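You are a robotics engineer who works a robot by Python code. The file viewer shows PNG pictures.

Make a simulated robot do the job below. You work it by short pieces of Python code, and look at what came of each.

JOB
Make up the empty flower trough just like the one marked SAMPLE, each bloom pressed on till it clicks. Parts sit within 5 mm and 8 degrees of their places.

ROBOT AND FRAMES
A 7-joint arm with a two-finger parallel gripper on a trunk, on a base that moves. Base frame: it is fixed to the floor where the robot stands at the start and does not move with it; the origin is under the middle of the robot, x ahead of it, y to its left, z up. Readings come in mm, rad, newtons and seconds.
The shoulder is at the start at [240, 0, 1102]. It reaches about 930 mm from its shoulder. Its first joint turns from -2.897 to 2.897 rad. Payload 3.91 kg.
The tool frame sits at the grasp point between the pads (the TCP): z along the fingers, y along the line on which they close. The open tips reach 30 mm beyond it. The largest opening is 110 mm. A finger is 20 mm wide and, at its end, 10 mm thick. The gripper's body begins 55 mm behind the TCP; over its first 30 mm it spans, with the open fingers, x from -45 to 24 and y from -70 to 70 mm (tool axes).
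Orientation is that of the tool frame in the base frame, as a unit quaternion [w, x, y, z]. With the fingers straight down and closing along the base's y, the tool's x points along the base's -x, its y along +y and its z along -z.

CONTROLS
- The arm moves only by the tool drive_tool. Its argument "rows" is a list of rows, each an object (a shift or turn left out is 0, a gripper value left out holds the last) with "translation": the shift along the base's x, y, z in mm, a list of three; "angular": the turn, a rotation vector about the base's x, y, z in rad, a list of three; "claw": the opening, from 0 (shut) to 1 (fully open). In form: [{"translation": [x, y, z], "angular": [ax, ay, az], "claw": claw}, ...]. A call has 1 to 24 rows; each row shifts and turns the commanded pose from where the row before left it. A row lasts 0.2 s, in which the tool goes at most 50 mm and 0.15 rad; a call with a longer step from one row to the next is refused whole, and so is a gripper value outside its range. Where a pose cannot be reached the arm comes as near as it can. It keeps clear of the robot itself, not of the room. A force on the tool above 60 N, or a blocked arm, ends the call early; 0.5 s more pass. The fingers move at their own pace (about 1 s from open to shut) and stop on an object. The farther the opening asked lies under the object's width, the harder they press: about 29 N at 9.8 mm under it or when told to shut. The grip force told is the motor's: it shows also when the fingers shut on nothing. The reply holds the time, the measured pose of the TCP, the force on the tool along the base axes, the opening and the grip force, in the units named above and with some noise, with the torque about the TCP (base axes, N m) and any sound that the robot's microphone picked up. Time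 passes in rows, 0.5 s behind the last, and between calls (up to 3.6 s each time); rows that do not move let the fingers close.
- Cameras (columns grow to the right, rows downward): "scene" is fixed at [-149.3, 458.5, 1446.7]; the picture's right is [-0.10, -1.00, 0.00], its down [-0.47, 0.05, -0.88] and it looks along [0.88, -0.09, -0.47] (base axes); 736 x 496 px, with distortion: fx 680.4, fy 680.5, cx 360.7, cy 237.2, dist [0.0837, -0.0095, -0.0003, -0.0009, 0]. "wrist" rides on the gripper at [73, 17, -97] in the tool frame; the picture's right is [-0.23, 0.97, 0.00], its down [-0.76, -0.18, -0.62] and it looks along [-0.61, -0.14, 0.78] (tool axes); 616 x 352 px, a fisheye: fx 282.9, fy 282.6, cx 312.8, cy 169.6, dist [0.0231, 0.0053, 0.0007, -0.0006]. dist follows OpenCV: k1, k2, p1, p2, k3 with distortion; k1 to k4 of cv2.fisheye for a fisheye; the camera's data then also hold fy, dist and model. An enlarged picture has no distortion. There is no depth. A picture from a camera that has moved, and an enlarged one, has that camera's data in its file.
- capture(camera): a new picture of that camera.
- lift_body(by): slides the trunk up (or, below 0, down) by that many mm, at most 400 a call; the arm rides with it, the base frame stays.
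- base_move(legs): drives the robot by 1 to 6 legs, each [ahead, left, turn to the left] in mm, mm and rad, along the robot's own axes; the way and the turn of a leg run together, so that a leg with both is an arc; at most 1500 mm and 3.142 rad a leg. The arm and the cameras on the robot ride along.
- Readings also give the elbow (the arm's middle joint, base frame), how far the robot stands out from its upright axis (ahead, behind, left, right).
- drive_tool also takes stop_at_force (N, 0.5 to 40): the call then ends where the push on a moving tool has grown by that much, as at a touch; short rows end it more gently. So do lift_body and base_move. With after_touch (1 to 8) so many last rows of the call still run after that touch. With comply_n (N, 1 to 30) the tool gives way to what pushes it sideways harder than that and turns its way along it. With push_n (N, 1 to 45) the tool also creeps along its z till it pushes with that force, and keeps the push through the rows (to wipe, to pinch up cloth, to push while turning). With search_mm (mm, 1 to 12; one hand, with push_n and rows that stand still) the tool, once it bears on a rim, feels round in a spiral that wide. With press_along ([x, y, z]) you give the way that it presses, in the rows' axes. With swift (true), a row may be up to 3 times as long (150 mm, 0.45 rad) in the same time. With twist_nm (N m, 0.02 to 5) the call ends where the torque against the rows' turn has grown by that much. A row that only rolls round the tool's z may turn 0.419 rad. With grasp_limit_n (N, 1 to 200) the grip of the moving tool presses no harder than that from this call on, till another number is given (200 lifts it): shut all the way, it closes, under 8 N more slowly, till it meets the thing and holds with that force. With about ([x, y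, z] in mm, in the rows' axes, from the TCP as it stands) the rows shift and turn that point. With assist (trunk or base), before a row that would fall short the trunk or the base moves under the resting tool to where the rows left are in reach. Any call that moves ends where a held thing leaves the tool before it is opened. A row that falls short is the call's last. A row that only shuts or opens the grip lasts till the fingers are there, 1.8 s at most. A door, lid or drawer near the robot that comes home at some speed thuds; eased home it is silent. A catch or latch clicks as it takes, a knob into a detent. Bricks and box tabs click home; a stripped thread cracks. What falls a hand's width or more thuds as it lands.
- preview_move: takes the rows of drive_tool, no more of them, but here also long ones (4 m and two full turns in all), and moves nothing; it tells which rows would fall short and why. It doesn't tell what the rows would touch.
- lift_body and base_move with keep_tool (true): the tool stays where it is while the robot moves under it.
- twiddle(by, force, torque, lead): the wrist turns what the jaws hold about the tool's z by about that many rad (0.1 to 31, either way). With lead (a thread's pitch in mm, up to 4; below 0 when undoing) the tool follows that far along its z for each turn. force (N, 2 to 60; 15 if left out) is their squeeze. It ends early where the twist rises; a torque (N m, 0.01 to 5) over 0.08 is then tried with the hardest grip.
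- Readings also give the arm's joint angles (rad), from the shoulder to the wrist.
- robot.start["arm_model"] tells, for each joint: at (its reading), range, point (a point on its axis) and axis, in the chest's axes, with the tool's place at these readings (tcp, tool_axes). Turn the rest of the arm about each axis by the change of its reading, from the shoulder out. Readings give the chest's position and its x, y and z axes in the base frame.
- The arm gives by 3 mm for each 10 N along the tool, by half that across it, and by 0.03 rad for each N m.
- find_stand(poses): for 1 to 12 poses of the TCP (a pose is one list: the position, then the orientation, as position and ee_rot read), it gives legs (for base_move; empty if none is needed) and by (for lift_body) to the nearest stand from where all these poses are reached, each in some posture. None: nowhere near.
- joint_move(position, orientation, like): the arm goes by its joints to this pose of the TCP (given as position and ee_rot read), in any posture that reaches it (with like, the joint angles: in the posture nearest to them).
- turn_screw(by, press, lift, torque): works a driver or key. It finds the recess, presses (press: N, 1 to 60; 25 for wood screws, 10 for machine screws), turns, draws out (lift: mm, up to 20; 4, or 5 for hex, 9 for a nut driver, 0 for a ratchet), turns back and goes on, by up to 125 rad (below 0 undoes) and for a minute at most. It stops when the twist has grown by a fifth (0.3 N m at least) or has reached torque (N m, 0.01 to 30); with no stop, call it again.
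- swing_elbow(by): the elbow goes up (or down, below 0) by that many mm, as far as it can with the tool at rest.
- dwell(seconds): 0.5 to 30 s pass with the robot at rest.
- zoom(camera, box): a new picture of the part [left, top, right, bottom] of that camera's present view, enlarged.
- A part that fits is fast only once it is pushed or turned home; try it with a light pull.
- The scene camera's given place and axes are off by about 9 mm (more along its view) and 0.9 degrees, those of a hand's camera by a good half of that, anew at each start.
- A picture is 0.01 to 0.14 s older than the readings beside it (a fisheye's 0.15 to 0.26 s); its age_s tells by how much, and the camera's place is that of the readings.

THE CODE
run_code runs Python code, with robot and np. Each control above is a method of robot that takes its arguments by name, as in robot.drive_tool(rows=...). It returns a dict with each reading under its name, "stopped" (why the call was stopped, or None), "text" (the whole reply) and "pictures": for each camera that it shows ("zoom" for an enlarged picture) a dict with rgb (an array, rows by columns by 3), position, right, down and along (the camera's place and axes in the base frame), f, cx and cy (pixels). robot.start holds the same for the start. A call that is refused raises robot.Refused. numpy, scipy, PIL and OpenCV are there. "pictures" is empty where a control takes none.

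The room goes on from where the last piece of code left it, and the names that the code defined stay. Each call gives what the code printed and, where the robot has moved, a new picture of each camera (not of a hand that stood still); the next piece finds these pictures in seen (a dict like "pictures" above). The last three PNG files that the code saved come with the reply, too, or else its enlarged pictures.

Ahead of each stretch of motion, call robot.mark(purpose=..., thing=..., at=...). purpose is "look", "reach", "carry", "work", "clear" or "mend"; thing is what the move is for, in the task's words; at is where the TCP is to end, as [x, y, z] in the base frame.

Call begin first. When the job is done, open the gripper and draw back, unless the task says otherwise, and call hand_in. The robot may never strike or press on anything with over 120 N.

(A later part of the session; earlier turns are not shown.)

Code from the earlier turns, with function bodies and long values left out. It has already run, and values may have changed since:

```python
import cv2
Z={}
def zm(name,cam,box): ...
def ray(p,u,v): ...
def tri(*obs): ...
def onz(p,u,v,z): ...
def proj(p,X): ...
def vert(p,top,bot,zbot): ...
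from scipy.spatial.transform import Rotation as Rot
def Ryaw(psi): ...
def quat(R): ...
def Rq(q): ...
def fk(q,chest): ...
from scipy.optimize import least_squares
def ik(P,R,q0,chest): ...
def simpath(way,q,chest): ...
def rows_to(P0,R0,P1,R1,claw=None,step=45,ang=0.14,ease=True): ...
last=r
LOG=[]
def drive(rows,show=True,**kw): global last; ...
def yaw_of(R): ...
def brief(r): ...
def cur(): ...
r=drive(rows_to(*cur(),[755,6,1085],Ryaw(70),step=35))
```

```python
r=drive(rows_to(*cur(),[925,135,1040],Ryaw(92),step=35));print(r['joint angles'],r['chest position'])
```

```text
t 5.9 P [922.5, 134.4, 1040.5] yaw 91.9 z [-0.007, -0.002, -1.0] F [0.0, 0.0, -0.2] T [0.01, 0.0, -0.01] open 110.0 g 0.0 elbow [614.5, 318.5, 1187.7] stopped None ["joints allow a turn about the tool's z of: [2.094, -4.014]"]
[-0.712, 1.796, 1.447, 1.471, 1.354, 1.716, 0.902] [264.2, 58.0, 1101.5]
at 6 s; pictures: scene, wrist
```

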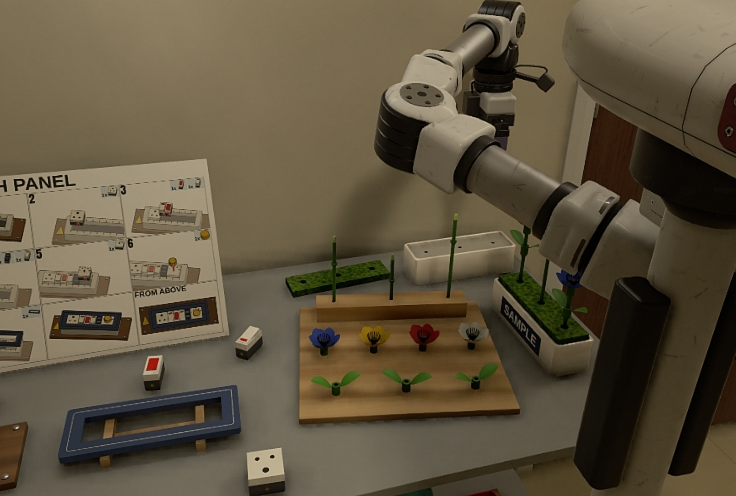

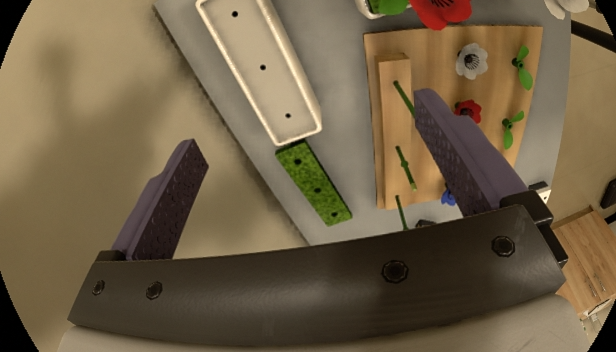

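```python
zm('b_trough','wrist',[205,0,325,146]);
zm('b_mat','wrist',[270,130,425,235]);
zm('b_right','wrist',[380,20,545,165]);
print(seen['wrist']['position'],Z['b_mat']['position'],last['pictures']['wrist']['position'] if last['pictures'] else None)
def camR(p): return np.stack([p['right'],p['down'],p['along']],1)
for rr in (robot.start,last):
    if rr['pictures']:
        p=rr['pictures']['wrist'];R=Rq(rr['ee_rot'])
        print(R.T@(p['position']-np.array(rr['position'])),np.round(R.T@camR(p),4).tolist())
```

```text
b_trough 3.45 times; it has an f, cx and cy of its own 977.2 505.4 697.4
b_mat 3.76 times; it has an f, cx and cy of its own 1063.0 164.6 255.1
b_right 2.32 times; it has an f, cx and cy of its own 655.7 -158.7 562.9
[ 907.1   60.9 1136.3] [ 907.1   60.9 1136.3] None
[ 74.5  16.3 -96.5] [[-0.2267, -0.7608, -0.6082], [0.974, -0.1786, -0.1398], [-0.0024, -0.6239, 0.7814]]
at 6 s; pictures: 040_zoom.png, 041_zoom.png, 042_zoom.png
```

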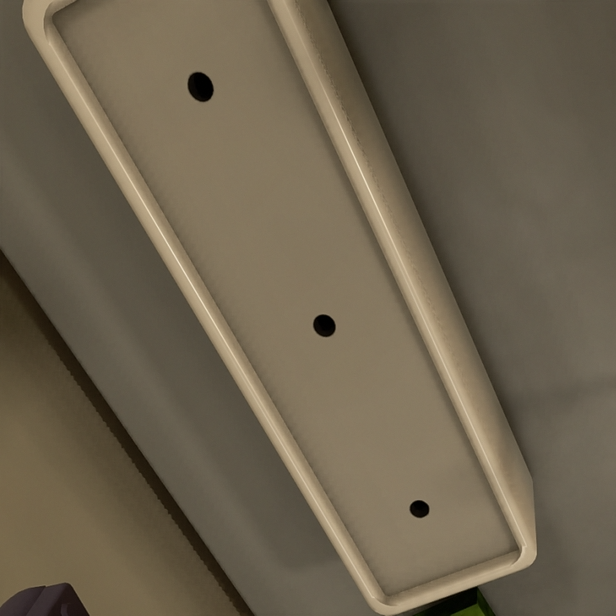

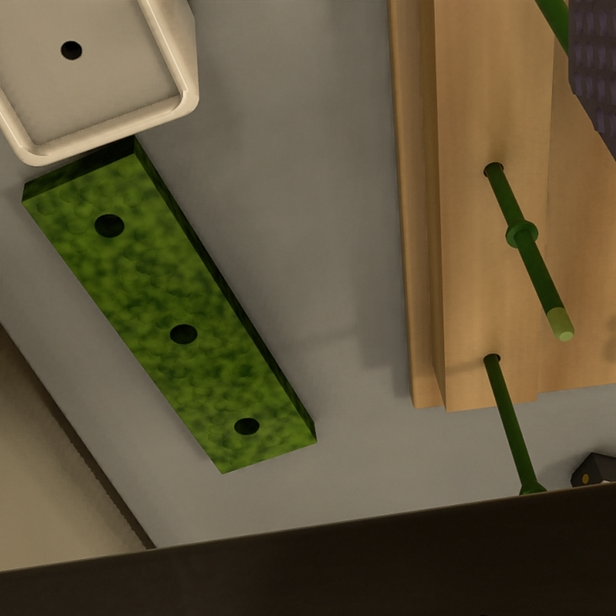

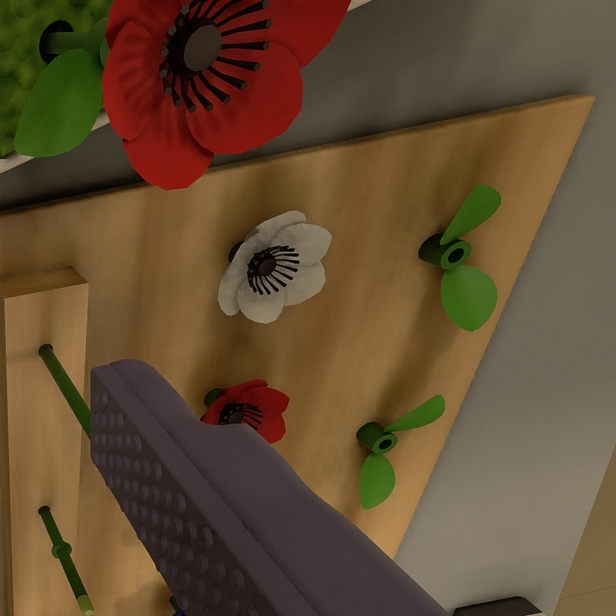

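```python
def blob(name,u,v,rad=20):
    g=Z[name]['rgb'].astype(float).mean(2);h,w=g.shape
    x0,y0=max(0,int(u-rad)),max(0,int(v-rad));sub=g[y0:int(v+rad+1),x0:int(u+rad+1)]
    bg=np.median(np.r_[sub[0],sub[-1],sub[:,0],sub[:,-1]]);fg=np.median(g[int(v)-2:int(v)+3,int(u)-2:int(u)+3])
    m=(sub<(bg+fg)/2).astype(np.uint8);n_,lab=cv2.connectedComponents(m);l=lab[int(v)-y0,int(u)-x0]
    ys,xs=np.nonzero(lab==l);return (xs.mean()+x0,ys.mean()+y0)
OBS=[]
def ob(pt,name,uv,s=1.0): OBS.append((pt,name,np.array(uv,float),s))
for nm,l in {'trough':[(167,249),(367,221),(562,194)],'a_trough':[(470,457),(322,357),(153,241)],'b_trough':[(419,509),(324,325),(200,87)]}.items():
    for i,uv in enumerate(l):
        b=blob(nm,*uv);print(nm,uv,np.round(b,1));ob('T%d'%(i+1),nm,b,0.5)
D={'M1':{'mat':(148,319),'b_mat':(246,426),'w0':(394,394)},'M2':{'mat':(357,279),'b_mat':(183,334),'w0':(316,415)},'M3':{'mat':(557,241),'b_mat':(109,225),'a_trough':(595,541)},
'Cfl':{'mat':(43,294),'b_mat':(222,473)},'Cnl':{'mat':(88,378),'b_mat':(315,441)},'Cfr':{'mat':(603,189),'b_mat':(22,201)},
'Bs':{'mat':(671,423),'block':(66,321),'b_mat':(493,170),'a_blooms':(152,405),'w0':(319,362)},'Bm':{'mat':(330,435),'b_mat':(491,359),'a_blooms':(234,525),'w0':(439,345)},'Bt':{'block':(404,309),'b_right':(45,350)},
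'S1':{'s_bot':(71,141),'a_rw':(164,209)},'S2':{'s_bot':(197,271),'a_rw':(347,35)},'SC':{'s_bot':(483,461),'a_blue':(272,95)},
'L2':{'leaves':(558,348),'w0':(446,157),'b_right':(385,443)},'L3':{'leaves2':(429,378),'b_right':(456,255),'w0':(290,185),'a_all':(560,197)},
'Kfr':{'block':(490,269),'b_right':(4,297)},'Knr':{'block':(518,343),'b_right':(88,283)},
'SWs':{'s_top':(433,291),'a_white':(531,128)},'SRb':{'s_top':(130,183),'b_right':(17,153)},'SBb':{'s_bot':(263,187),'a_blue':(163,508)},'SBs':{'s_bot':(472,329),'a_blue':(438,175)}}
for pt,d in D.items():
    for nm,uv in d.items(): ob(pt,nm,uv,1.2 if pt[:2] not in('SW','SR','SB') else 3)
def is_scene(nm): return abs(Z[nm]['position'][0]+149.3)<1e-3
def vkey(nm): return tuple(np.round(Z[nm]['position'],1))
CAL={'s':np.zeros(7),'w':np.zeros(7),'v':{}}
def corr(p,d,dv=None):
    q=dict(p);R=camR(p);U,_,Vt=np.linalg.svd(R);R=U@Vt
    dd=d[:6]+(dv if dv is not None else 0)
    q['position']=p['position']+R@dd[:3];R=R@Rot.from_rotvec(dd[3:6]).as_matrix()
    q['right'],q['down'],q['along']=R.T;q['f']=p['f']*(1+d[6])
    if 'fy' in p:q['fy']=p['fy']*(1+d[6])
    return q
def C(nm):
    return corr(Z[nm],CAL['s']) if is_scene(nm) else corr(Z[nm],CAL['w'],CAL['v'].get(vkey(nm)))
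PT={}
EXTRA=[]
def ba(show=True):
    pts=sorted({o[0] for o in OBS});names=sorted({o[1] for o in OBS});views=sorted({vkey(n) for n in names if not is_scene(n)})
    X0=[PT[p] if p in PT else tri(*[(C(o[1]),*o[2]) for o in OBS if o[0]==p])[0] for p in pts]
    x0=np.r_[CAL['s'],CAL['w'],np.concatenate([CAL['v'].get(v,np.zeros(6)) for v in views]),np.ravel(X0)];nv=len(views)
    vi={n:(None if is_scene(n) else views.index(vkey(n))) for n in names};pi={p:i for i,p in enumerate(pts)}
    grp={n:[k for k,o in enumerate(OBS) if o[1]==n] for n in names}
    UV=np.array([o[2] for o in OBS]);SG=np.array([o[3] for o in OBS]);PI=np.array([pi[o[0]] for o in OBS])
    def f(x):
        V=x[14:14+6*nv].reshape(-1,6);X=x[14+6*nv:].reshape(-1,3);res=np.zeros((len(OBS),2))
        for n in names:
            c=corr(Z[n],x[:7]) if vi[n] is None else corr(Z[n],x[7:14],V[vi[n]])
            g=grp[n];res[g]=(proj(c,X[PI[g]])-UV[g])/SG[g,None]
        ex=[np.atleast_1d(e({p:X[i] for p,i in pi.items()},x[:7],x[7:14])) for e in EXTRA]
        return np.concatenate([res.ravel(),x[:7]/[6,6,9,.01,.01,.01,.003],x[7:14]/[3,3,5,.006,.006,.006,.003],(V/[.3,.3,.3,.0008,.0008,.0008]).ravel()]+ex)
    s=least_squares(f,x0,x_scale='jac',loss='soft_l1',f_scale=2);x=s.x
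    CAL['s']=x[:7];CAL['w']=x[7:14];CAL['v']={v:x[14+6*i:20+6*i] for i,v in enumerate(views)}
    sd=np.sqrt(np.diag(np.linalg.inv(s.jac.T@s.jac)))
    for i,p in enumerate(pts): PT[p]=x[14+6*nv+3*i:17+6*nv+3*i]
    print('cost',s.cost,'n',len(OBS));print('scene',x[:3],x[3:7]*1000,'sd',sd[:3],sd[3:7]*1000);print('wrist',x[7:10],x[10:14]*1000,'sd',sd[7:10],sd[10:14]*1000)
    if show:
        for v in views: print(v,CAL['v'][v][:3],CAL['v'][v][3:]*1000)
        for i,p in enumerate(pts): print(p,PT[p],sd[14+6*nv+3*i:17+6*nv+3*i])
    res=s.fun[:2*len(OBS)].reshape(-1,2)
    for o,e in zip(OBS,res):
        if np.linalg.norm(e)>2: print('  big',o[0],o[1],e*o[3])
ba()
```

```text
trough (167, 249) [166.8 248.6]
trough (367, 221) [366.9 220.7]
trough (562, 194) [561.8 193.5]
a_trough (470, 457) [470.  457.3]
a_trough (322, 357) [322.4 356.6]
a_trough (153, 241) [153.3 241.3]
b_trough (419, 509) [419.1 508.5]
b_trough (324, 325) [324.  325.3]
b_trough (200, 87) [200.1  86.5]
cost 30.382993186980304 n 60
scene [  0.62  -4.21 -22.06] [ -7.56  -3.41 -15.4   -0.62] sd [3.51 4.38 5.82] [3.1  3.47 3.45 2.93]
wrist [6.57 0.36 8.3 ] [-0.8  -0.22 -2.62  3.4 ] sd [2.82 2.56 4.03] [3.18 2.84 2.88 2.67]
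(np.float64(335.1), np.float64(-237.5), np.float64(1180.7)) [-0.05 -0.02  0.09] [-0.05 -0.18 -0.36]
(np.float64(715.2), np.float64(-56.2), np.float64(1181.9)) [ 0.23 -0.    0.23] [ 0.27  1.09 -1.15]
(np.float64(907.1), np.float64(60.9), np.float64(1136.3)) [-0.12  0.03 -0.31] [-0.24 -0.81  1.96]
Bm [824.94 411.94 797.16] [2.37 1.99 4.66]
Bs [823.33 311.21 797.88] [2.32 1.66 4.57]
Bt [822.34 210.19 798.29] [2.34 1.55 4.49]
Cfl [955.65 498.14 768.21] [3.15 2.62 4.96]
Cfr [1009.02  309.68  769.17] [3.3  2.22 4.85]
Cnl [905.65 483.68 767.62] [2.88 2.45 4.89]
Kfr [841.96 179.75 798.33] [2.45 1.62 4.5 ]
Knr [801.85 180.53 798.55] [2.25 1.5  4.46]
L2 [622.1  313.43 783.98] [1.43 1.23 4.47]
L3 [620.48 207.66 785.01] [1.45 0.99 4.42]
M1 [938.26 464.48 768.15] [3.03 2.45 4.88]
M2 [957.13 396.36 768.94] [3.06 2.27 4.84]
M3 [976.63 328.78 769.14] [3.11 2.16 4.82]
S1 [823.05  83.75 825.75] [2.55 1.72 4.42]
S2 [753.92  69.03 826.3 ] [2.26 1.58 4.37]
SBb [719.75  69.19 875.38] [2.19 1.61 4.33]
SBs [650.22  40.64 877.35] [1.93 1.57 4.28]
SC [663.74  23.07 826.08] [1.96 1.55 4.33]
SRb [856.63 102.08 910.02] [2.64 1.91 4.34]
SWs [716.23  71.47 953.49] [2.17 1.79 4.29]
T1 [963.92 225.58 810.23] [3.02 1.98 4.61]
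T2 [977.48 156.4  810.46] [3.11 2.04 4.6 ]
T3 [991.24  87.11 810.51] [3.22 2.18 4.6 ]
  big SWs s_top [-9.1  -5.02]
at 6 s; pictures: none, as the robot has not moved
```

```python
zm('b_fl','wrist',[150,120,240,210]);
zm('b_fr','wrist',[395,70,485,160]);
zm('b_sg','scene',[440,30,570,170]);
```

```text
b_fl 5.63 times; it has an f, cx and cy of its own 1594.0 1034.6 337.4
b_fr 5.15 times; it has an f, cx and cy of its own 1457.5 -435.2 637.3
b_sg 3.60 times; it has an f, cx and cy of its own 2447.8 -147.2 738.8
at 6 s; pictures: 043_zoom.png, 044_zoom.png, 045_zoom.png
```

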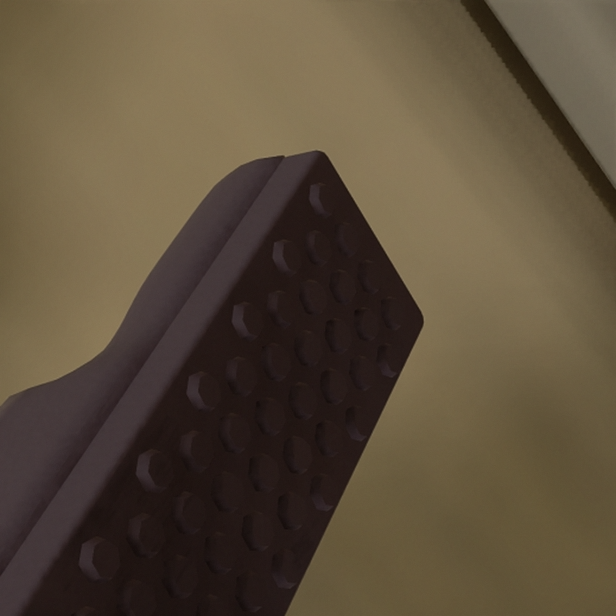

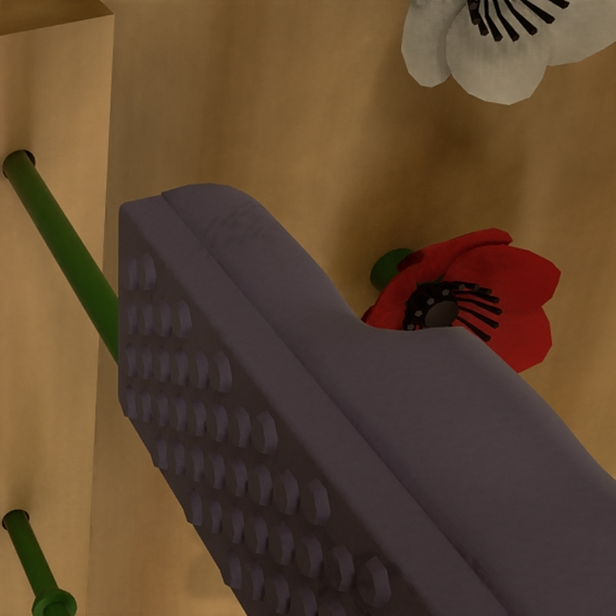

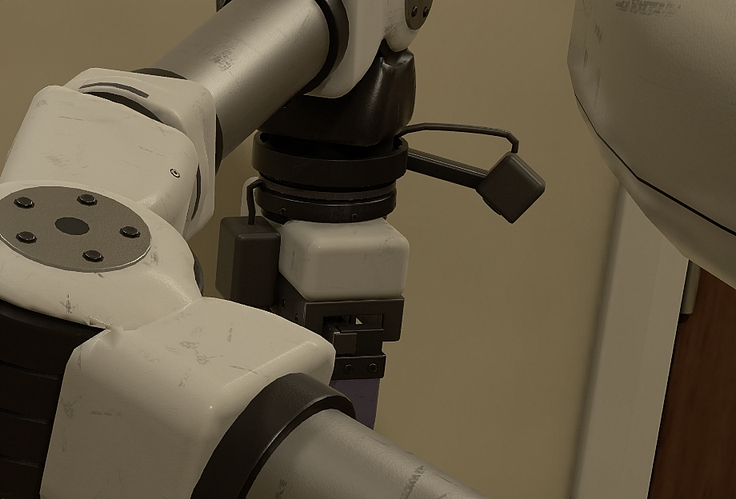

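```python
RM=Ryaw(0).T@camR(robot.start['pictures']['wrist']);U,_,Vt=np.linalg.svd(RM);RM=U@Vt
PM=np.array([73.3,16.8,-96.8])
def tool_of(p):
    R=camR(p);U,_,Vt=np.linalg.svd(R);R=U@Vt@RM.T;return p['position']-R@PM,R
def intool(p,d=None):
    q=dict(p);q['position']=PM.copy();q['right'],q['down'],q['along']=RM.T;return corr(q,CAL['w'] if d is None else d)
for nm in ('w0','w1','a_all','b_mat'):
    P,R=tool_of(Z[nm]);print(nm,P,yaw_of(R),np.round(R[:,2],4).tolist())
FO=[('b_fl',(322,150),(1,-1)),('b_fl',(425,322),(-1,-1)),('b_fr',(119,203),(1,1)),('b_fr',(119,398),(-1,1))]
for d in (np.zeros(7),CAL['w']):
    for nm,uv,s in FO: print(onz(intool(Z[nm],d),*uv,30))
def ff(x):
    d=np.r_[x[:6],0]
    return np.r_[np.concatenate([proj(intool(Z[nm],d),[s[0]*x[6],s[1]*55,30])[0]-uv for nm,uv,s in FO])/2,x[3:6]/.006]
s=least_squares(ff,np.r_[np.zeros(6),10],x_scale='jac');print(s.x[:3],s.x[3:6]*1000,s.x[6],s.fun,intool(Z['b_fl'],np.r_[s.x[:6],0])['position'])
```

```text
w0 [ 408.4 -254.3 1083.9] -3.610246028988874e-15 [0.0, -0.0, -1.0]
w1 [ 569.03 -152.71 1083.79] 8.769795945888077 [-0.0028, -0.0008, -1.0]
a_all [ 756.52    6.68 1085.13] 69.8277063661722 [0.0028, -0.0013, -1.0]
b_mat [ 921.18  134.49 1039.29] 91.91470210428562 [-0.0027, -0.0024, -1.0]
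[ 11.47 -65.3   30.  ]
[ -9.38 -65.3   30.  ]
[11.94 54.04 30.  ]
[-8.47 54.13 30.  ]
[  7.31 -56.14  30.  ]
[-12.49 -56.09  30.  ]
[ 8.1  57.09 30.  ]
[-11.26  57.2   30.  ]
[ 5.14 -1.38 11.48] [0.9  0.12 4.59] 9.505269401383384 [ 0.05  0.32 -0.09 -0.55  0.06 -0.3  -0.03  0.53  0.15  0.02  0.77] [ 66.2   20.44 -86.98]
at 6 s; pictures: none, as the robot has not moved
```

```python
EXTRA=[lambda X,s,w: np.concatenate([proj(intool(Z[nm],w),[sg[0]*9.5,sg[1]*55.2,30])[0]-uv for nm,uv,sg in FO])/4]
EXTRA.append(lambda X,s,w: np.array([X['T1'][2]-X['T3'][2],X['T2'][2]-X['T3'][2],X['M1'][2]-X['M3'][2],X['Cfl'][2]-X['Cnl'][2],X['Bm'][2]-X['Bt'][2],X['S1'][2]-X['S2'][2],X['L2'][2]-X['L3'][2]])/0.1)
OBS=[o for o in OBS if o[0]!='SWs']
ba()
print(np.linalg.norm(PT['T1']-PT['T3']),np.linalg.norm(PT['M1']-PT['M3']),np.linalg.norm(PT['Cfl']-PT['Cnl']),np.linalg.norm(PT['Cfl']-PT['Cfr']))
def ang(v): return np.degrees(np.arctan2(v[1],v[0]))
print(ang(PT['M1']-PT['M3']),ang(PT['T1']-PT['T3']),ang(PT['S1']-PT['S2']))
am=ang(PT['M1']-PT['M3'])
W=np.array([PT['M2'][0],PT['M2'][1],870])
rows=rows_to(*cur(),[950,310,980],Ryaw(101),claw=0.85,step=40)+rows_to([950,310,980],Ryaw(101),W,Ryaw(am),claw=0.72,step=30)
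print(robot.preview_move(rows=rows+rows_to(W,Ryaw(am),W-[0,0,80],Ryaw(am)))['text'])
```

```text
cost 29.373726949035557 n 58
scene [  2.08  -0.07 -19.65] [ -5.6   -3.95 -11.66  -0.18] sd [2.39 3.17 4.12] [2.58 2.04 1.51 2.86]
wrist [ 5.31 -1.56 10.68] [-0.91 -0.23 -0.33  1.75] sd [0.31 0.37 0.56] [2.21 1.62 1.6  2.38]
(np.float64(335.1), np.float64(-237.5), np.float64(1180.7)) [-0.06 -0.08  0.08] [ 0.19 -0.24 -0.51]
(np.float64(715.2), np.float64(-56.2), np.float64(1181.9)) [0.29 0.11 0.35] [ 0.15  1.4  -1.15]
(np.float64(907.1), np.float64(60.9), np.float64(1136.3)) [-0.16 -0.06 -0.52] [-0.38 -0.87  1.54]
Bm [826.05 411.41 795.01] [0.8  1.12 1.29]
Bs [824.33 310.81 795.24] [0.68 0.88 1.26]
Bt [823.34 209.83 795.02] [0.73 0.75 1.28]
Cfl [957.38 497.5  765.83] [1.14 1.47 1.55]
Cfr [1010.26  308.99  766.64] [1.05 1.11 1.54]
Cnl [906.89 483.   765.82] [1.03 1.39 1.55]
Kfr [842.81 179.4  795.21] [0.74 0.72 1.24]
Knr [802.61 180.26 795.42] [0.72 0.7  1.22]
L2 [622.67 313.37 781.65] [0.89 0.84 1.22]
L3 [621.04 207.74 781.68] [0.8  0.68 1.22]
M1 [939.46 463.75 766.33] [1.02 1.37 1.5 ]
M2 [958.42 395.72 766.67] [1.   1.23 1.52]
M3 [977.99 328.21 766.34] [0.93 1.09 1.5 ]
S1 [823.82  83.39 822.41] [0.61 0.61 1.14]
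S2 [754.72  68.84 822.42] [0.54 0.56 1.14]
SBb [720.43  69.02 871.67] [0.73 0.71 1.35]
SBs [650.64  40.63 873.48] [0.7  0.68 1.32]
SC [664.16  23.05 822.2 ] [0.6  0.56 1.18]
SRb [857.41 101.55 906.48] [0.9  0.77 1.31]
T1 [965.05 224.97 807.29] [0.71 0.83 1.25]
T2 [978.59 155.78 807.29] [0.73 0.77 1.25]
T3 [992.24  86.41 807.27] [0.78 0.76 1.25]
141.19581118413043 140.90833277856166 52.53219857832942 195.78598044523088
105.86972870366141 101.10425600931286 11.885178522053545
every row is in reach
at 6 s; pictures: scene, wrist
```

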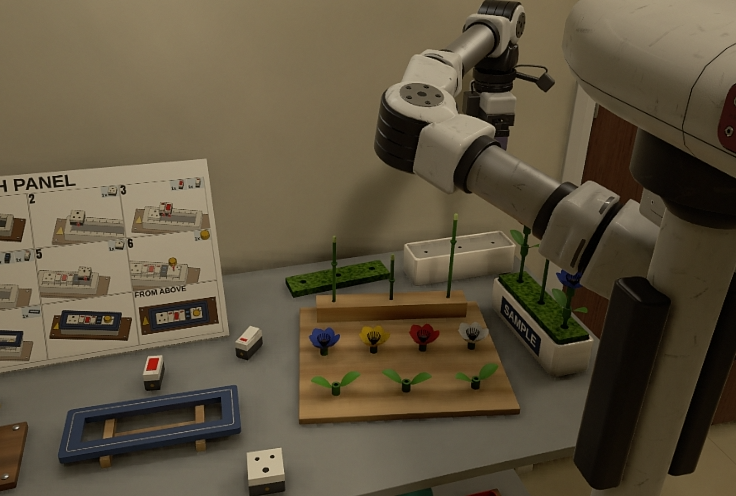

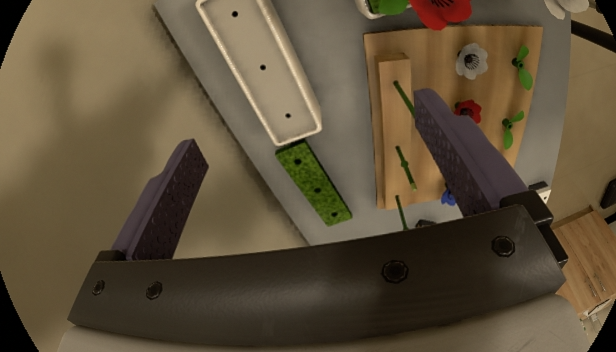

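```python
W=np.array([PT['M2'][0],PT['M2'][1],850])
robot.mark(purpose='reach',thing='moss mat',at=[958,396,790])
rows=rows_to(*cur(),[950,320,975],Ryaw(101),claw=0.85,step=40)+rows_to([950,320,975],Ryaw(101),W,Ryaw(am),claw=0.72,step=30)
r=drive(rows);print(r['joint angles'],r['chest position'])
```

```text
t 8.2 P [956.5, 397.3, 848.7] yaw 106.1 z [0.005, 0.004, -1.0] F [0.9, 1.8, -0.5] T [-0.01, -0.03, 0.02] open 79.0 g 0.1 elbow [599.9, 345.2, 1085.9] stopped None ["joints allow a turn about the tool's z of: [1.571, -4.189]"]
[-0.803, 1.531, 1.648, 0.918, 1.56, 1.482, 1.33] [264.4, 58.0, 1101.5]
at 8 s; pictures: scene, wrist
```

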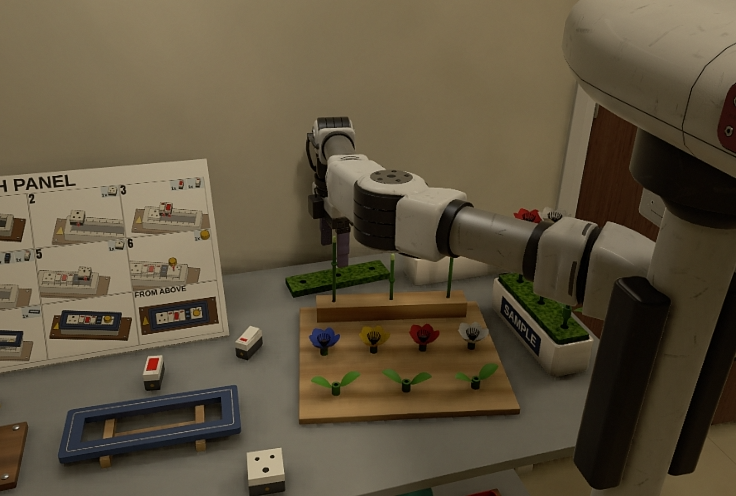

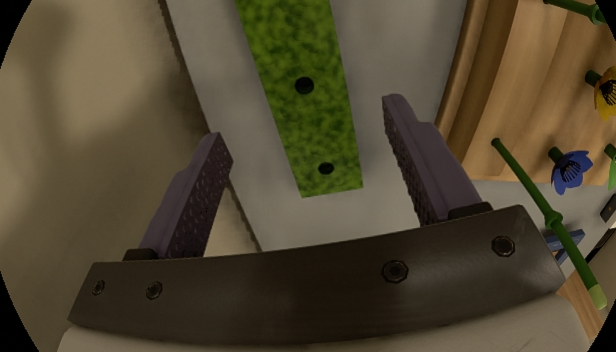

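```python
zm('c_mat','wrist',[250,60,400,210]);
zm('c_right','wrist',[480,110,600,230]);
zm('c_sg','scene',[278,205,402,289]);
P,R=tool_of(Z['c_mat']);print(P,yaw_of(R),R[:,2]*1000)
print(proj(C('c_mat'),[PT[k] for k in ('M1','M2','Cfl','Cnl')]),proj(C('c_right'),PT['Bm']))
print(proj(C('c_sg'),[P+R@np.array([a*9.5,b*39.7,30]) for b in (-1,1) for a in (-1,1)]))
```

```text
c_mat 3.82 times; it has an f, cx and cy of its own 1079.7 255.5 454.4
c_right 2.45 times; it has an f, cx and cy of its own 693.9 -460.8 306.3
c_sg 5.94 times; it has an f, cx and cy of its own 4044.3 490.5 191.3
[956.17 397.76 848.07] 106.04798527396042 [   6.11    3.89 -999.97]
[[297.29 457.13]
 [211.74 125.21]
 [204.52 571.04]
 [442.66 532.17]] [[ 60.89 233.68]]
[[281.68 229.74]
 [336.63 220.18]
 [363.05 346.89]
 [420.42 336.27]]
at 8 s; pictures: 050_zoom.png, 051_zoom.png, 052_zoom.png
```

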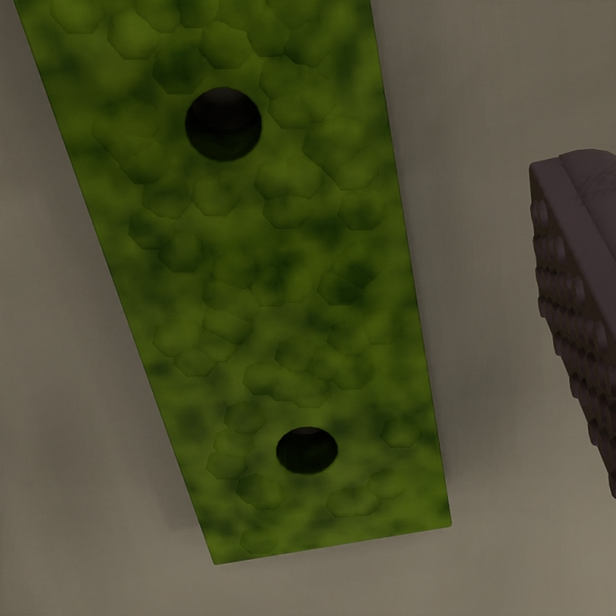

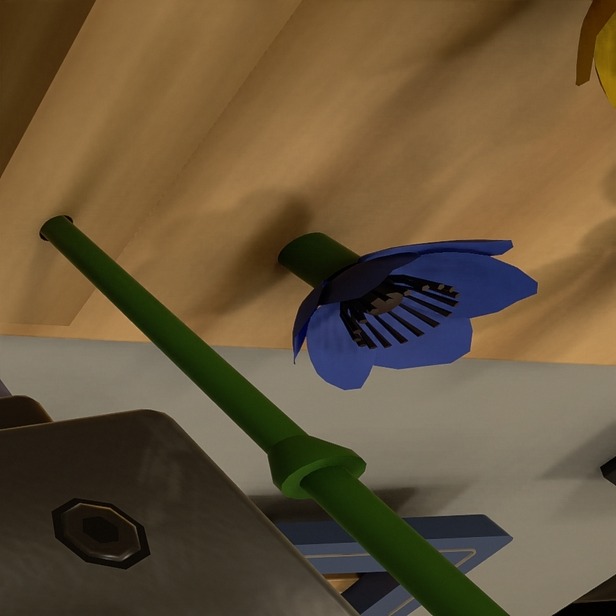

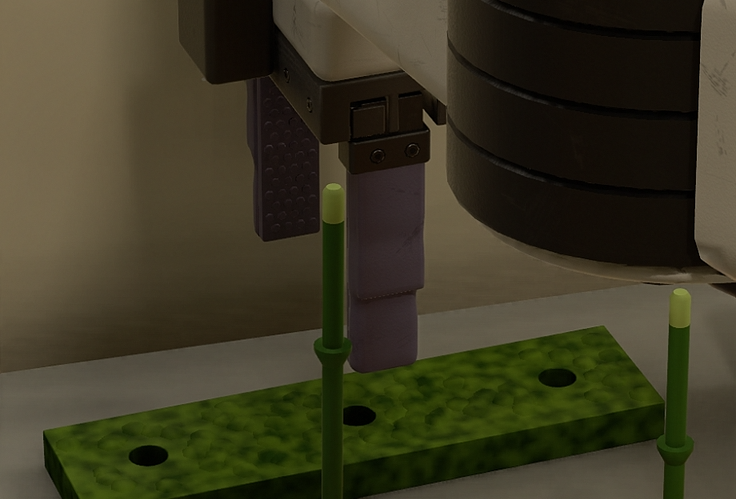

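```python
r=robot.dwell(seconds=0.5);last=r;brief(r)
zm('d_mat','wrist',[250,60,400,210]);
zm('d_right','wrist',[480,110,600,230]);
zm('d_sg','scene',[278,205,402,289]);
P,R=tool_of(Z['d_mat']);print(P,yaw_of(R),R[:,2]*1000)
print(proj(C('d_mat'),[PT[k] for k in ('M1','M2','Cfl','Cnl')]),proj(C('d_right'),PT['Bm']))
print(proj(C('d_sg'),[P+R@np.array([a*9.5,b*39.7,30]) for b in (-1,1) for a in (-1,1)]))
```

```text
t 8.7 P [956.3, 397.0, 849.1] yaw 106.0 z [0.006, 0.008, -1.0] F [0.3, 1.4, 0.5] T [-0.02, 0.0, 0.0] open 79.0 g 0.0 elbow [596.8, 349.8, 1083.6] stopped None ['mean force: [0.02, -0.14, 0.1]']
d_mat 3.82 times; it has an f, cx and cy of its own 1079.7 255.5 454.4
d_right 2.45 times; it has an f, cx and cy of its own 693.9 -460.8 306.3
d_sg 5.94 times; it has an f, cx and cy of its own 4044.3 490.5 191.3
[955.91 397.45 848.51] 106.03024882921748 [   7.35    5.77 -999.96]
[[296.49 456.02]
 [210.84 125.08]
 [204.06 569.51]
 [441.62 530.92]] [[ 58.99 233.58]]
[[282.52 228.63]
 [337.48 219.15]
 [363.88 346.15]
 [421.27 335.61]]
at 9 s; pictures: scene, wrist, 054_zoom.png, 055_zoom.png, 056_zoom.png
```

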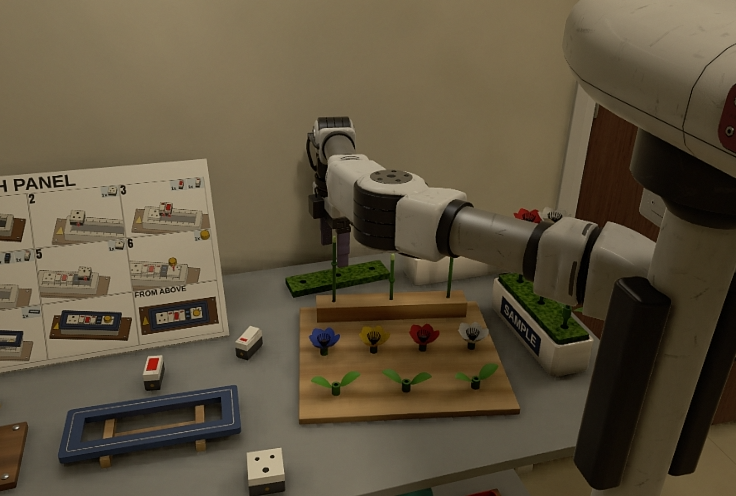

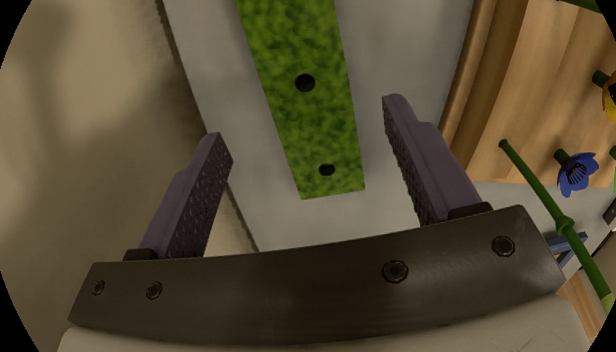

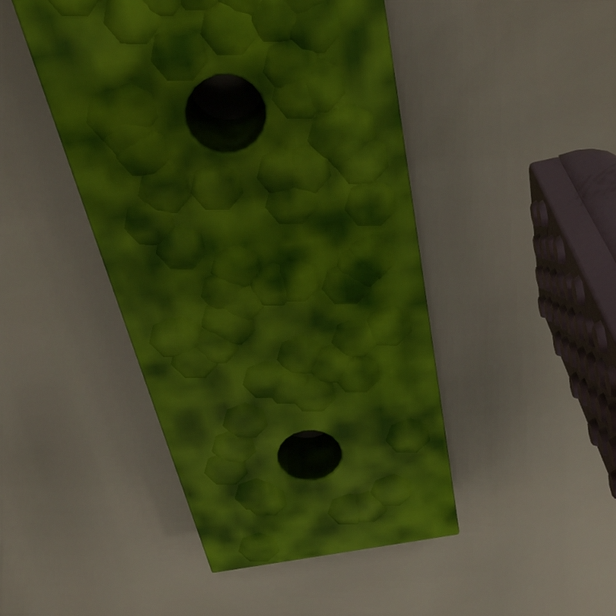

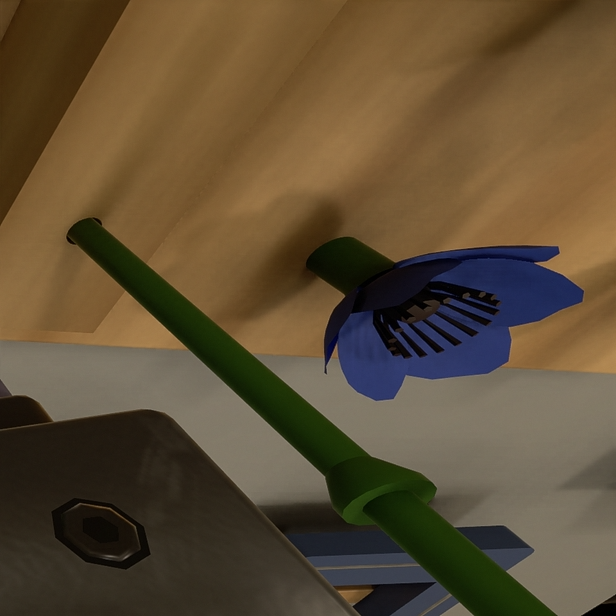

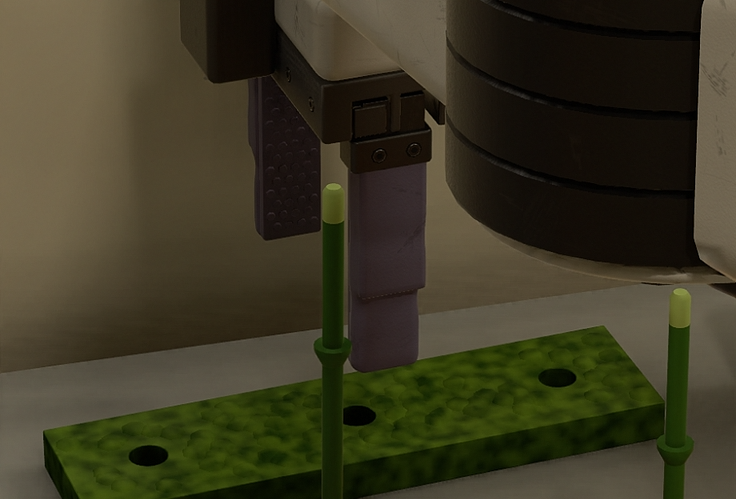

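```python
VP={vkey('a_all'):[10,10,10,.04,.04,.04],vkey('b_mat'):[10,10,10,.04,.04,.04],vkey('w0'):[1,1,1,.002,.002,.002]}
def ba(show=True):
    pts=sorted({o[0] for o in OBS});names=sorted({o[1] for o in OBS});views=sorted({vkey(n) for n in names if not is_scene(n)})
    X0=[PT[p] if p in PT else tri(*[(C(o[1]),*o[2]) for o in OBS if o[0]==p])[0] for p in pts]
    x0=np.r_[CAL['s'],CAL['w'],np.concatenate([CAL['v'].get(v,np.zeros(6)) for v in views]),np.ravel(X0)];nv=len(views)
    vi={n:(None if is_scene(n) else views.index(vkey(n))) for n in names};pi={p:i for i,p in enumerate(pts)}
    grp={n:[k for k,o in enumerate(OBS) if o[1]==n] for n in names}
    UV=np.array([o[2] for o in OBS]);SG=np.array([o[3] for o in OBS]);PI=np.array([pi[o[0]] for o in OBS])
    VS=np.array([VP.get(v,[.4,.4,.4,.0015,.0015,.0015]) for v in views])
    def f(x):
        V=x[14:14+6*nv].reshape(-1,6);X=x[14+6*nv:].reshape(-1,3);res=np.zeros((len(OBS),2))
        for n in names:
            c=corr(Z[n],x[:7]) if vi[n] is None else corr(Z[n],x[7:14],V[vi[n]])
            g=grp[n];res[g]=(proj(c,X[PI[g]])-UV[g])/SG[g,None]
        ex=[np.atleast_1d(e({p:X[i] for p,i in pi.items()},x[:7],x[7:14])) for e in EXTRA]
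        return np.concatenate([res.ravel(),x[:7]/[8,8,14,.012,.012,.012,.001],x[7:14]/[5,5,9,.007,.007,.007,.001],(V/VS).ravel()]+ex)
    s=least_squares(f,x0,x_scale='jac',loss='soft_l1',f_scale=2);x=s.x
    CAL['s']=x[:7];CAL['w']=x[7:14];CAL['v']={v:x[14+6*i:20+6*i] for i,v in enumerate(views)}
    sd=np.sqrt(np.diag(np.linalg.inv(s.jac.T@s.jac)))
    for i,p in enumerate(pts): PT[p]=x[14+6*nv+3*i:17+6*nv+3*i]
    print('cost',s.cost,'n',len(OBS));print('scene',x[:3],x[3:7]*1000,'sd',sd[:3],sd[3:7]*1000);print('wrist',x[7:10],x[10:14]*1000,'sd',sd[7:10],sd[10:14]*1000)
    if show:
        for v in views: print(np.array(v),CAL['v'][v][:3],CAL['v'][v][3:]*1000)
        for i,p in enumerate(pts):
            if show is True or p in show: print(p,PT[p],sd[14+6*nv+3*i:17+6*nv+3*i])
    res=s.fun[:2*len(OBS)].reshape(-1,2)
    for o,e in zip(OBS,res):
        if np.linalg.norm(e)>2: print('  big',o[0],o[1],e*o[3])
for pt,nm,uv in [('M2','d_mat',(225.5,112)),('M1','d_mat',(309.5,454)),('Cfl','d_mat',(213,572)),('Cnl','d_mat',(459,532)),('Bm','d_right',(84,231))]: ob(pt,nm,uv,1.5)
SF=[('d_sg',(263.5,240),P+R@np.array([-9.5,-39.7,30])),('d_sg',(320.5,231),P+R@np.array([9.5,-39.7,30]))]
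EXTRA.append(lambda X,s,w: np.concatenate([proj(corr(Z[nm],s),Q)[0]-uv for nm,uv,Q in SF])/2)
ba()
print([e(PT,CAL['s'],CAL['w']) for e in EXTRA])
print(np.linalg.norm(PT['T1']-PT['T3']),np.linalg.norm(PT['M1']-PT['M3']),np.linalg.norm(PT['Cfl']-PT['Cnl']),np.linalg.norm(PT['Cfl']-PT['Cfr']))
print(ang(PT['M1']-PT['M3']),ang(PT['T1']-PT['T3']),ang(PT['S1']-PT['S2']))
```

```text
cost 9.696542082508305 n 63
scene [ -1.8   -1.2  -11.12] [-4.04  3.06 -5.76  0.01] sd [3.08 4.08 4.41] [3.13 2.41 1.98 0.99]
wrist [ 5.12 -1.33 10.83] [0.57 0.45 3.95 0.06] sd [0.43 0.56 0.43] [3.67 2.44 2.12 0.98]
[ 335.1 -237.5 1180.7] [0.18 0.07 0.1 ] [0.25 0.07 0.1 ]
[ 715.2  -56.2 1181.9] [ 1.01 -2.38  1.41] [-5.9   1.81 -1.69]
[ 907.1   60.9 1136.3] [ 5.14 -3.25 -2.78] [-8.14 -8.35  3.46]
[959.3 321.8 944.9] [-0.02 -0.05 -0.14] [-0.03 -0.05 -0.12]
Bm [824.97 407.55 800.24] [0.66 0.52 0.63]
Bs [822.55 307.68 800.31] [0.73 0.63 0.68]
Bt [820.54 207.82 800.24] [0.92 0.92 0.64]
Cfl [955.56 491.46 772.24] [0.65 0.62 0.67]
Cfr [1006.39  304.4   772.57] [0.91 0.61 0.87]
Cnl [905.19 477.41 772.23] [0.62 0.58 0.66]
Kfr [839.67 177.52 800.17] [1.   0.98 0.83]
Knr [799.99 178.7  800.25] [0.99 1.02 0.86]
L2 [623.33 312.   786.06] [1.12 1.04 1.05]
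L3 [621.07 207.24 786.07] [1.16 1.17 1.06]
M1 [937.58 458.19 772.44] [0.59 0.55 0.67]
M2 [955.93 390.82 772.71] [0.54 0.44 0.73]
M3 [974.27 323.71 772.44] [0.77 0.56 0.68]
S1 [821.36  82.24 825.91] [1.34 1.28 1.01]
S2 [753.07  68.21 825.91] [1.41 1.41 1.02]
SBb [719.39  68.35 874.15] [1.63 1.57 1.46]
SBs [650.37  40.59 875.46] [1.67 1.76 1.57]
SC [663.64  23.35 824.7 ] [1.59 1.7  1.36]
SRb [853.28  99.99 910.13] [1.48 1.32 1.24]
T1 [960.75 221.48 812.5 ] [0.88 0.72 0.66]
T2 [973.46 152.93 812.5 ] [1.03 0.92 0.67]
T3 [986.23  84.35 812.5 ] [1.2  1.13 0.67]
[array([ 0.26,  0.13,  0.02, -0.51, -0.09,  0.15, -0.16,  0.28]), array([ 0.02,  0.06, -0.06,  0.15,  0.01,  0.02, -0.07]), array([ 0.65,  0.04, -0.22, -0.41])]
139.47889521203078 139.40135568874086 52.29180422612973 193.84694612644773
105.25897224724159 100.52622560436743 11.61386230426666
at 9 s; pictures: none, as the robot has not moved
```

```python
def path_rows(way,claw=None,vmax=45,amax=0.14,end=6,start=15,still=1,P0=None,R0=None):
    # way: list of (P,R); corners are rounded, speed eases in and out
    if P0 is None: P0,R0=cur()
    Ps=[np.array(P0,float)]+[np.array(w[0],float) for w in way];Rs=[R0]+[w[1] for w in way]
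    ys=[yaw_of(R0)]
    for Rk in Rs[1:]: ys.append(ys[-1]+(yaw_of(Rk)-ys[-1]+180)%360-180)
    K=np.array([np.r_[p,y,Rot.from_matrix(Rk@Ryaw(y).T).as_rotvec()] for p,y,Rk in zip(Ps,ys,Rs)])
    pts=[K[0]]
    for i in range(1,len(K)-1):
        la,lb=np.linalg.norm(K[i,:3]-K[i-1,:3]),np.linalg.norm(K[i+1,:3]-K[i,:3])
        rad=way[i-1][2] if len(way[i-1])>2 else 25
        a=K[i]+(K[i-1]-K[i])*min(0.5,rad/max(la,1e-6));b=K[i]+(K[i+1]-K[i])*min(0.5,rad/max(lb,1e-6))
        for t in np.linspace(0,1,9): pts.append((1-t)**2*a+2*t*(1-t)*K[i]+t*t*b)
    pts.append(K[-1]);pts=np.array(pts);d=np.diff(pts,axis=0)
    seg=np.maximum(np.linalg.norm(d[:,:3],axis=1),(np.abs(np.radians(d[:,3]))+np.linalg.norm(d[:,4:],axis=1))*vmax/amax)+1e-9
    S=np.r_[0,np.cumsum(seg)];L=S[-1];n=1
    while True:
        st=np.array([min(vmax,start*1.8**i,end*2.0**(n-1-i)) for i in range(n)])
        if st.sum()>=L: break
        n+=1
    s=np.r_[0,np.cumsum(st)]*L/st.sum();Q=np.stack([np.interp(s,S,pts[:,k]) for k in range(7)],1)
    RR=[Rot.from_rotvec(q[4:]).as_matrix()@Ryaw(q[3]) for q in Q];rows=[]
    for i in range(n):
        row={'translation':(Q[i+1,:3]-Q[i,:3]).tolist(),'angular':Rot.from_matrix(RR[i+1]@RR[i].T).as_rotvec().tolist()}
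        if claw is not None: row['claw']=claw
        rows.append(row)
    return rows+[{'translation':[0,0,0]} for _ in range(still)]
robot.mark(purpose='reach',thing='moss mat',at=[955.9,390.9,796.2])
r=drive(path_rows([([955.9,390.9,796.2],Ryaw(105.26))],claw=0.6,vmax=25,end=4))
zm('e_mat','wrist',[220,60,420,230]);
zm('e_sg','scene',[278,228,402,312]);
P,R=tool_of(Z['e_mat']);print(P,yaw_of(R),R[:,2]*1000)
print(proj(C('e_mat'),[PT[k] for k in ('M1','M2','Cfl','Cnl')]))
print(proj(C('e_sg'),[P+R@np.array([a*9.5,b*(r['opening']/2+.2),30]) for b in (-1,1) for a in (-1,1)]))
```

```text
t 10.2 P [957.9, 390.3, 796.2] yaw 105.0 z [0.004, -0.001, -1.0] F [0.7, -0.3, 0.0] T [0.01, 0.0, 0.01] open 66.1 g 0.2 elbow [603.2, 343.9, 1059.7] stopped None ["joints allow a turn about the tool's z of: [1.571, -4.363]"]
e_mat 2.81 times; it has an f, cx and cy of its own 795.6 283.8 387.5
e_sg 5.94 times; it has an f, cx and cy of its own 4044.3 490.5 54.7
[956.46 390.93 796.54] 104.98217773019155 [   5.96   -3.27 -999.98]
[[337.86 562.42]
 [255.82 295.4 ]
 [254.04 648.98]
 [470.67 617.86]]
[[296.37 248.97]
 [350.97 238.65]
 [362.07 351.67]
 [418.69 340.44]]
at 10 s; pictures: scene, wrist, 059_zoom.png, 060_zoom.png
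```

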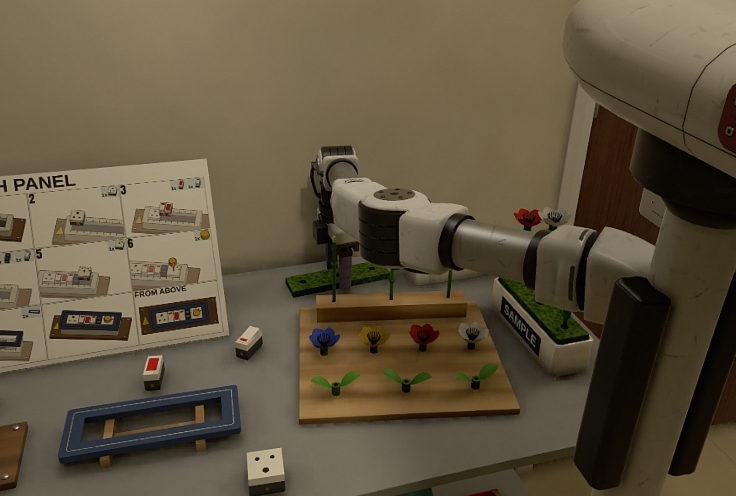

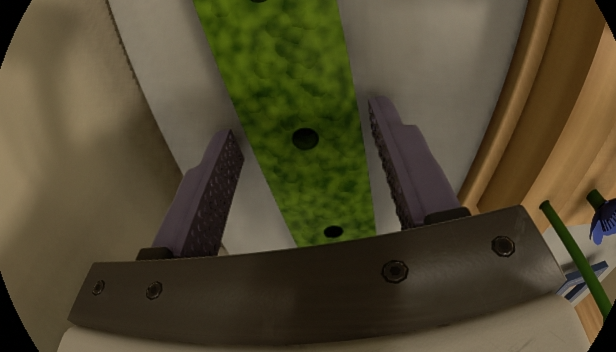

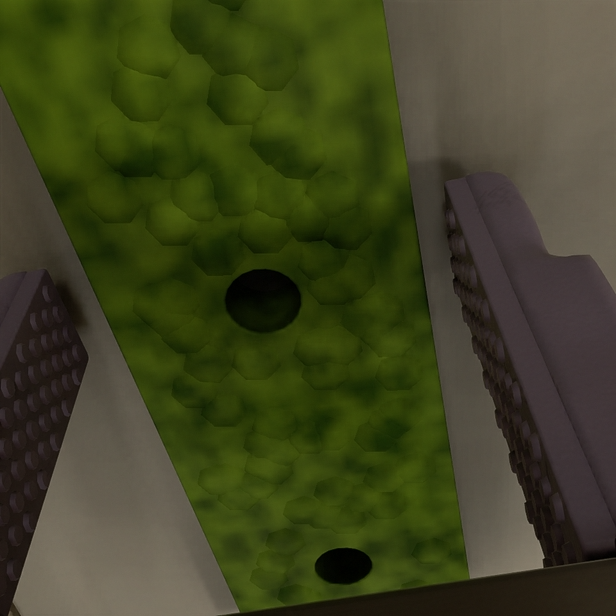

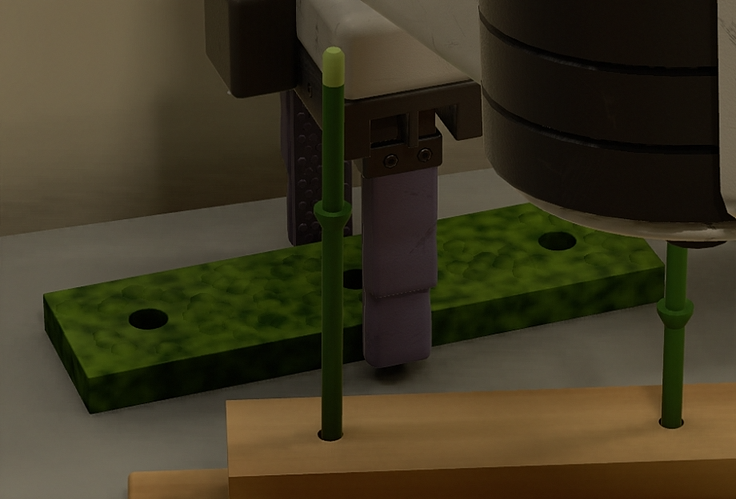

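```python
ob('M2','e_mat',(263,300),1.5);ob('M1','e_mat',(343.5,565),1.5)
r=drive([{'claw':0.0}],grasp_limit_n=22)
assert 46<r['opening']<55
robot.mark(purpose='carry',thing='moss mat',at=[973.5,152.9,849])
r=drive(path_rows([([956.5,390.9,880],Ryaw(105),30),([973.5,152.9,885],Ryaw(100.5),20),([973.5,152.9,866],Ryaw(100.5))],vmax=40,end=4,start=10))
def best():
    p=robot.capture(camera='wrist')['pictures']['wrist'];P1,R1=tool_of(p);P2,R2=cur()
    return (P1+P2)/2,Rot.from_matrix(np.stack([R1,R2])).mean().as_matrix()
P,R=best();print(P,yaw_of(R),R[:,2]*1000)
zm('f_mat','wrist',[200,20,420,240]);
zm('f_sg','scene',[398,210,522,294]);
```

```text
t 11.4 P [957.8, 390.3, 796.2] yaw 105.0 z [0.002, -0.001, -1.0] F [-0.3, 0.2, -1.0] T [0.0, 0.04, 0.01] open 52.4 g 19.4 elbow [601.8, 341.1, 1056.9] stopped None ['mean force: [0.09, -0.07, 0.15]', "joints allow a turn about the tool's z of: [1.571, -4.363]"]
t 14.4 P [975.3, 151.6, 865.1] yaw 100.7 z [-0.002, -0.006, -1.0] F [0.5, -0.8, 0.0] T [0.01, 0.02, 0.0] open 52.4 g 19.5 elbow [642.2, 301.0, 1092.6] stopped None ["joints allow a turn about the tool's z of: [2.094, -3.84]"]
[974.55 151.67 865.64] 100.71888310687628 [  -0.98   -7.15 -999.97]
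f_mat 2.42 times; it has an f, cx and cy of its own 684.9 316.5 426.5
f_sg 5.95 times; it has an f, cx and cy of its own 4049.8 -221.2 161.6
at 14 s; pictures: scene, wrist, 065_zoom.png, 066_zoom.png
```

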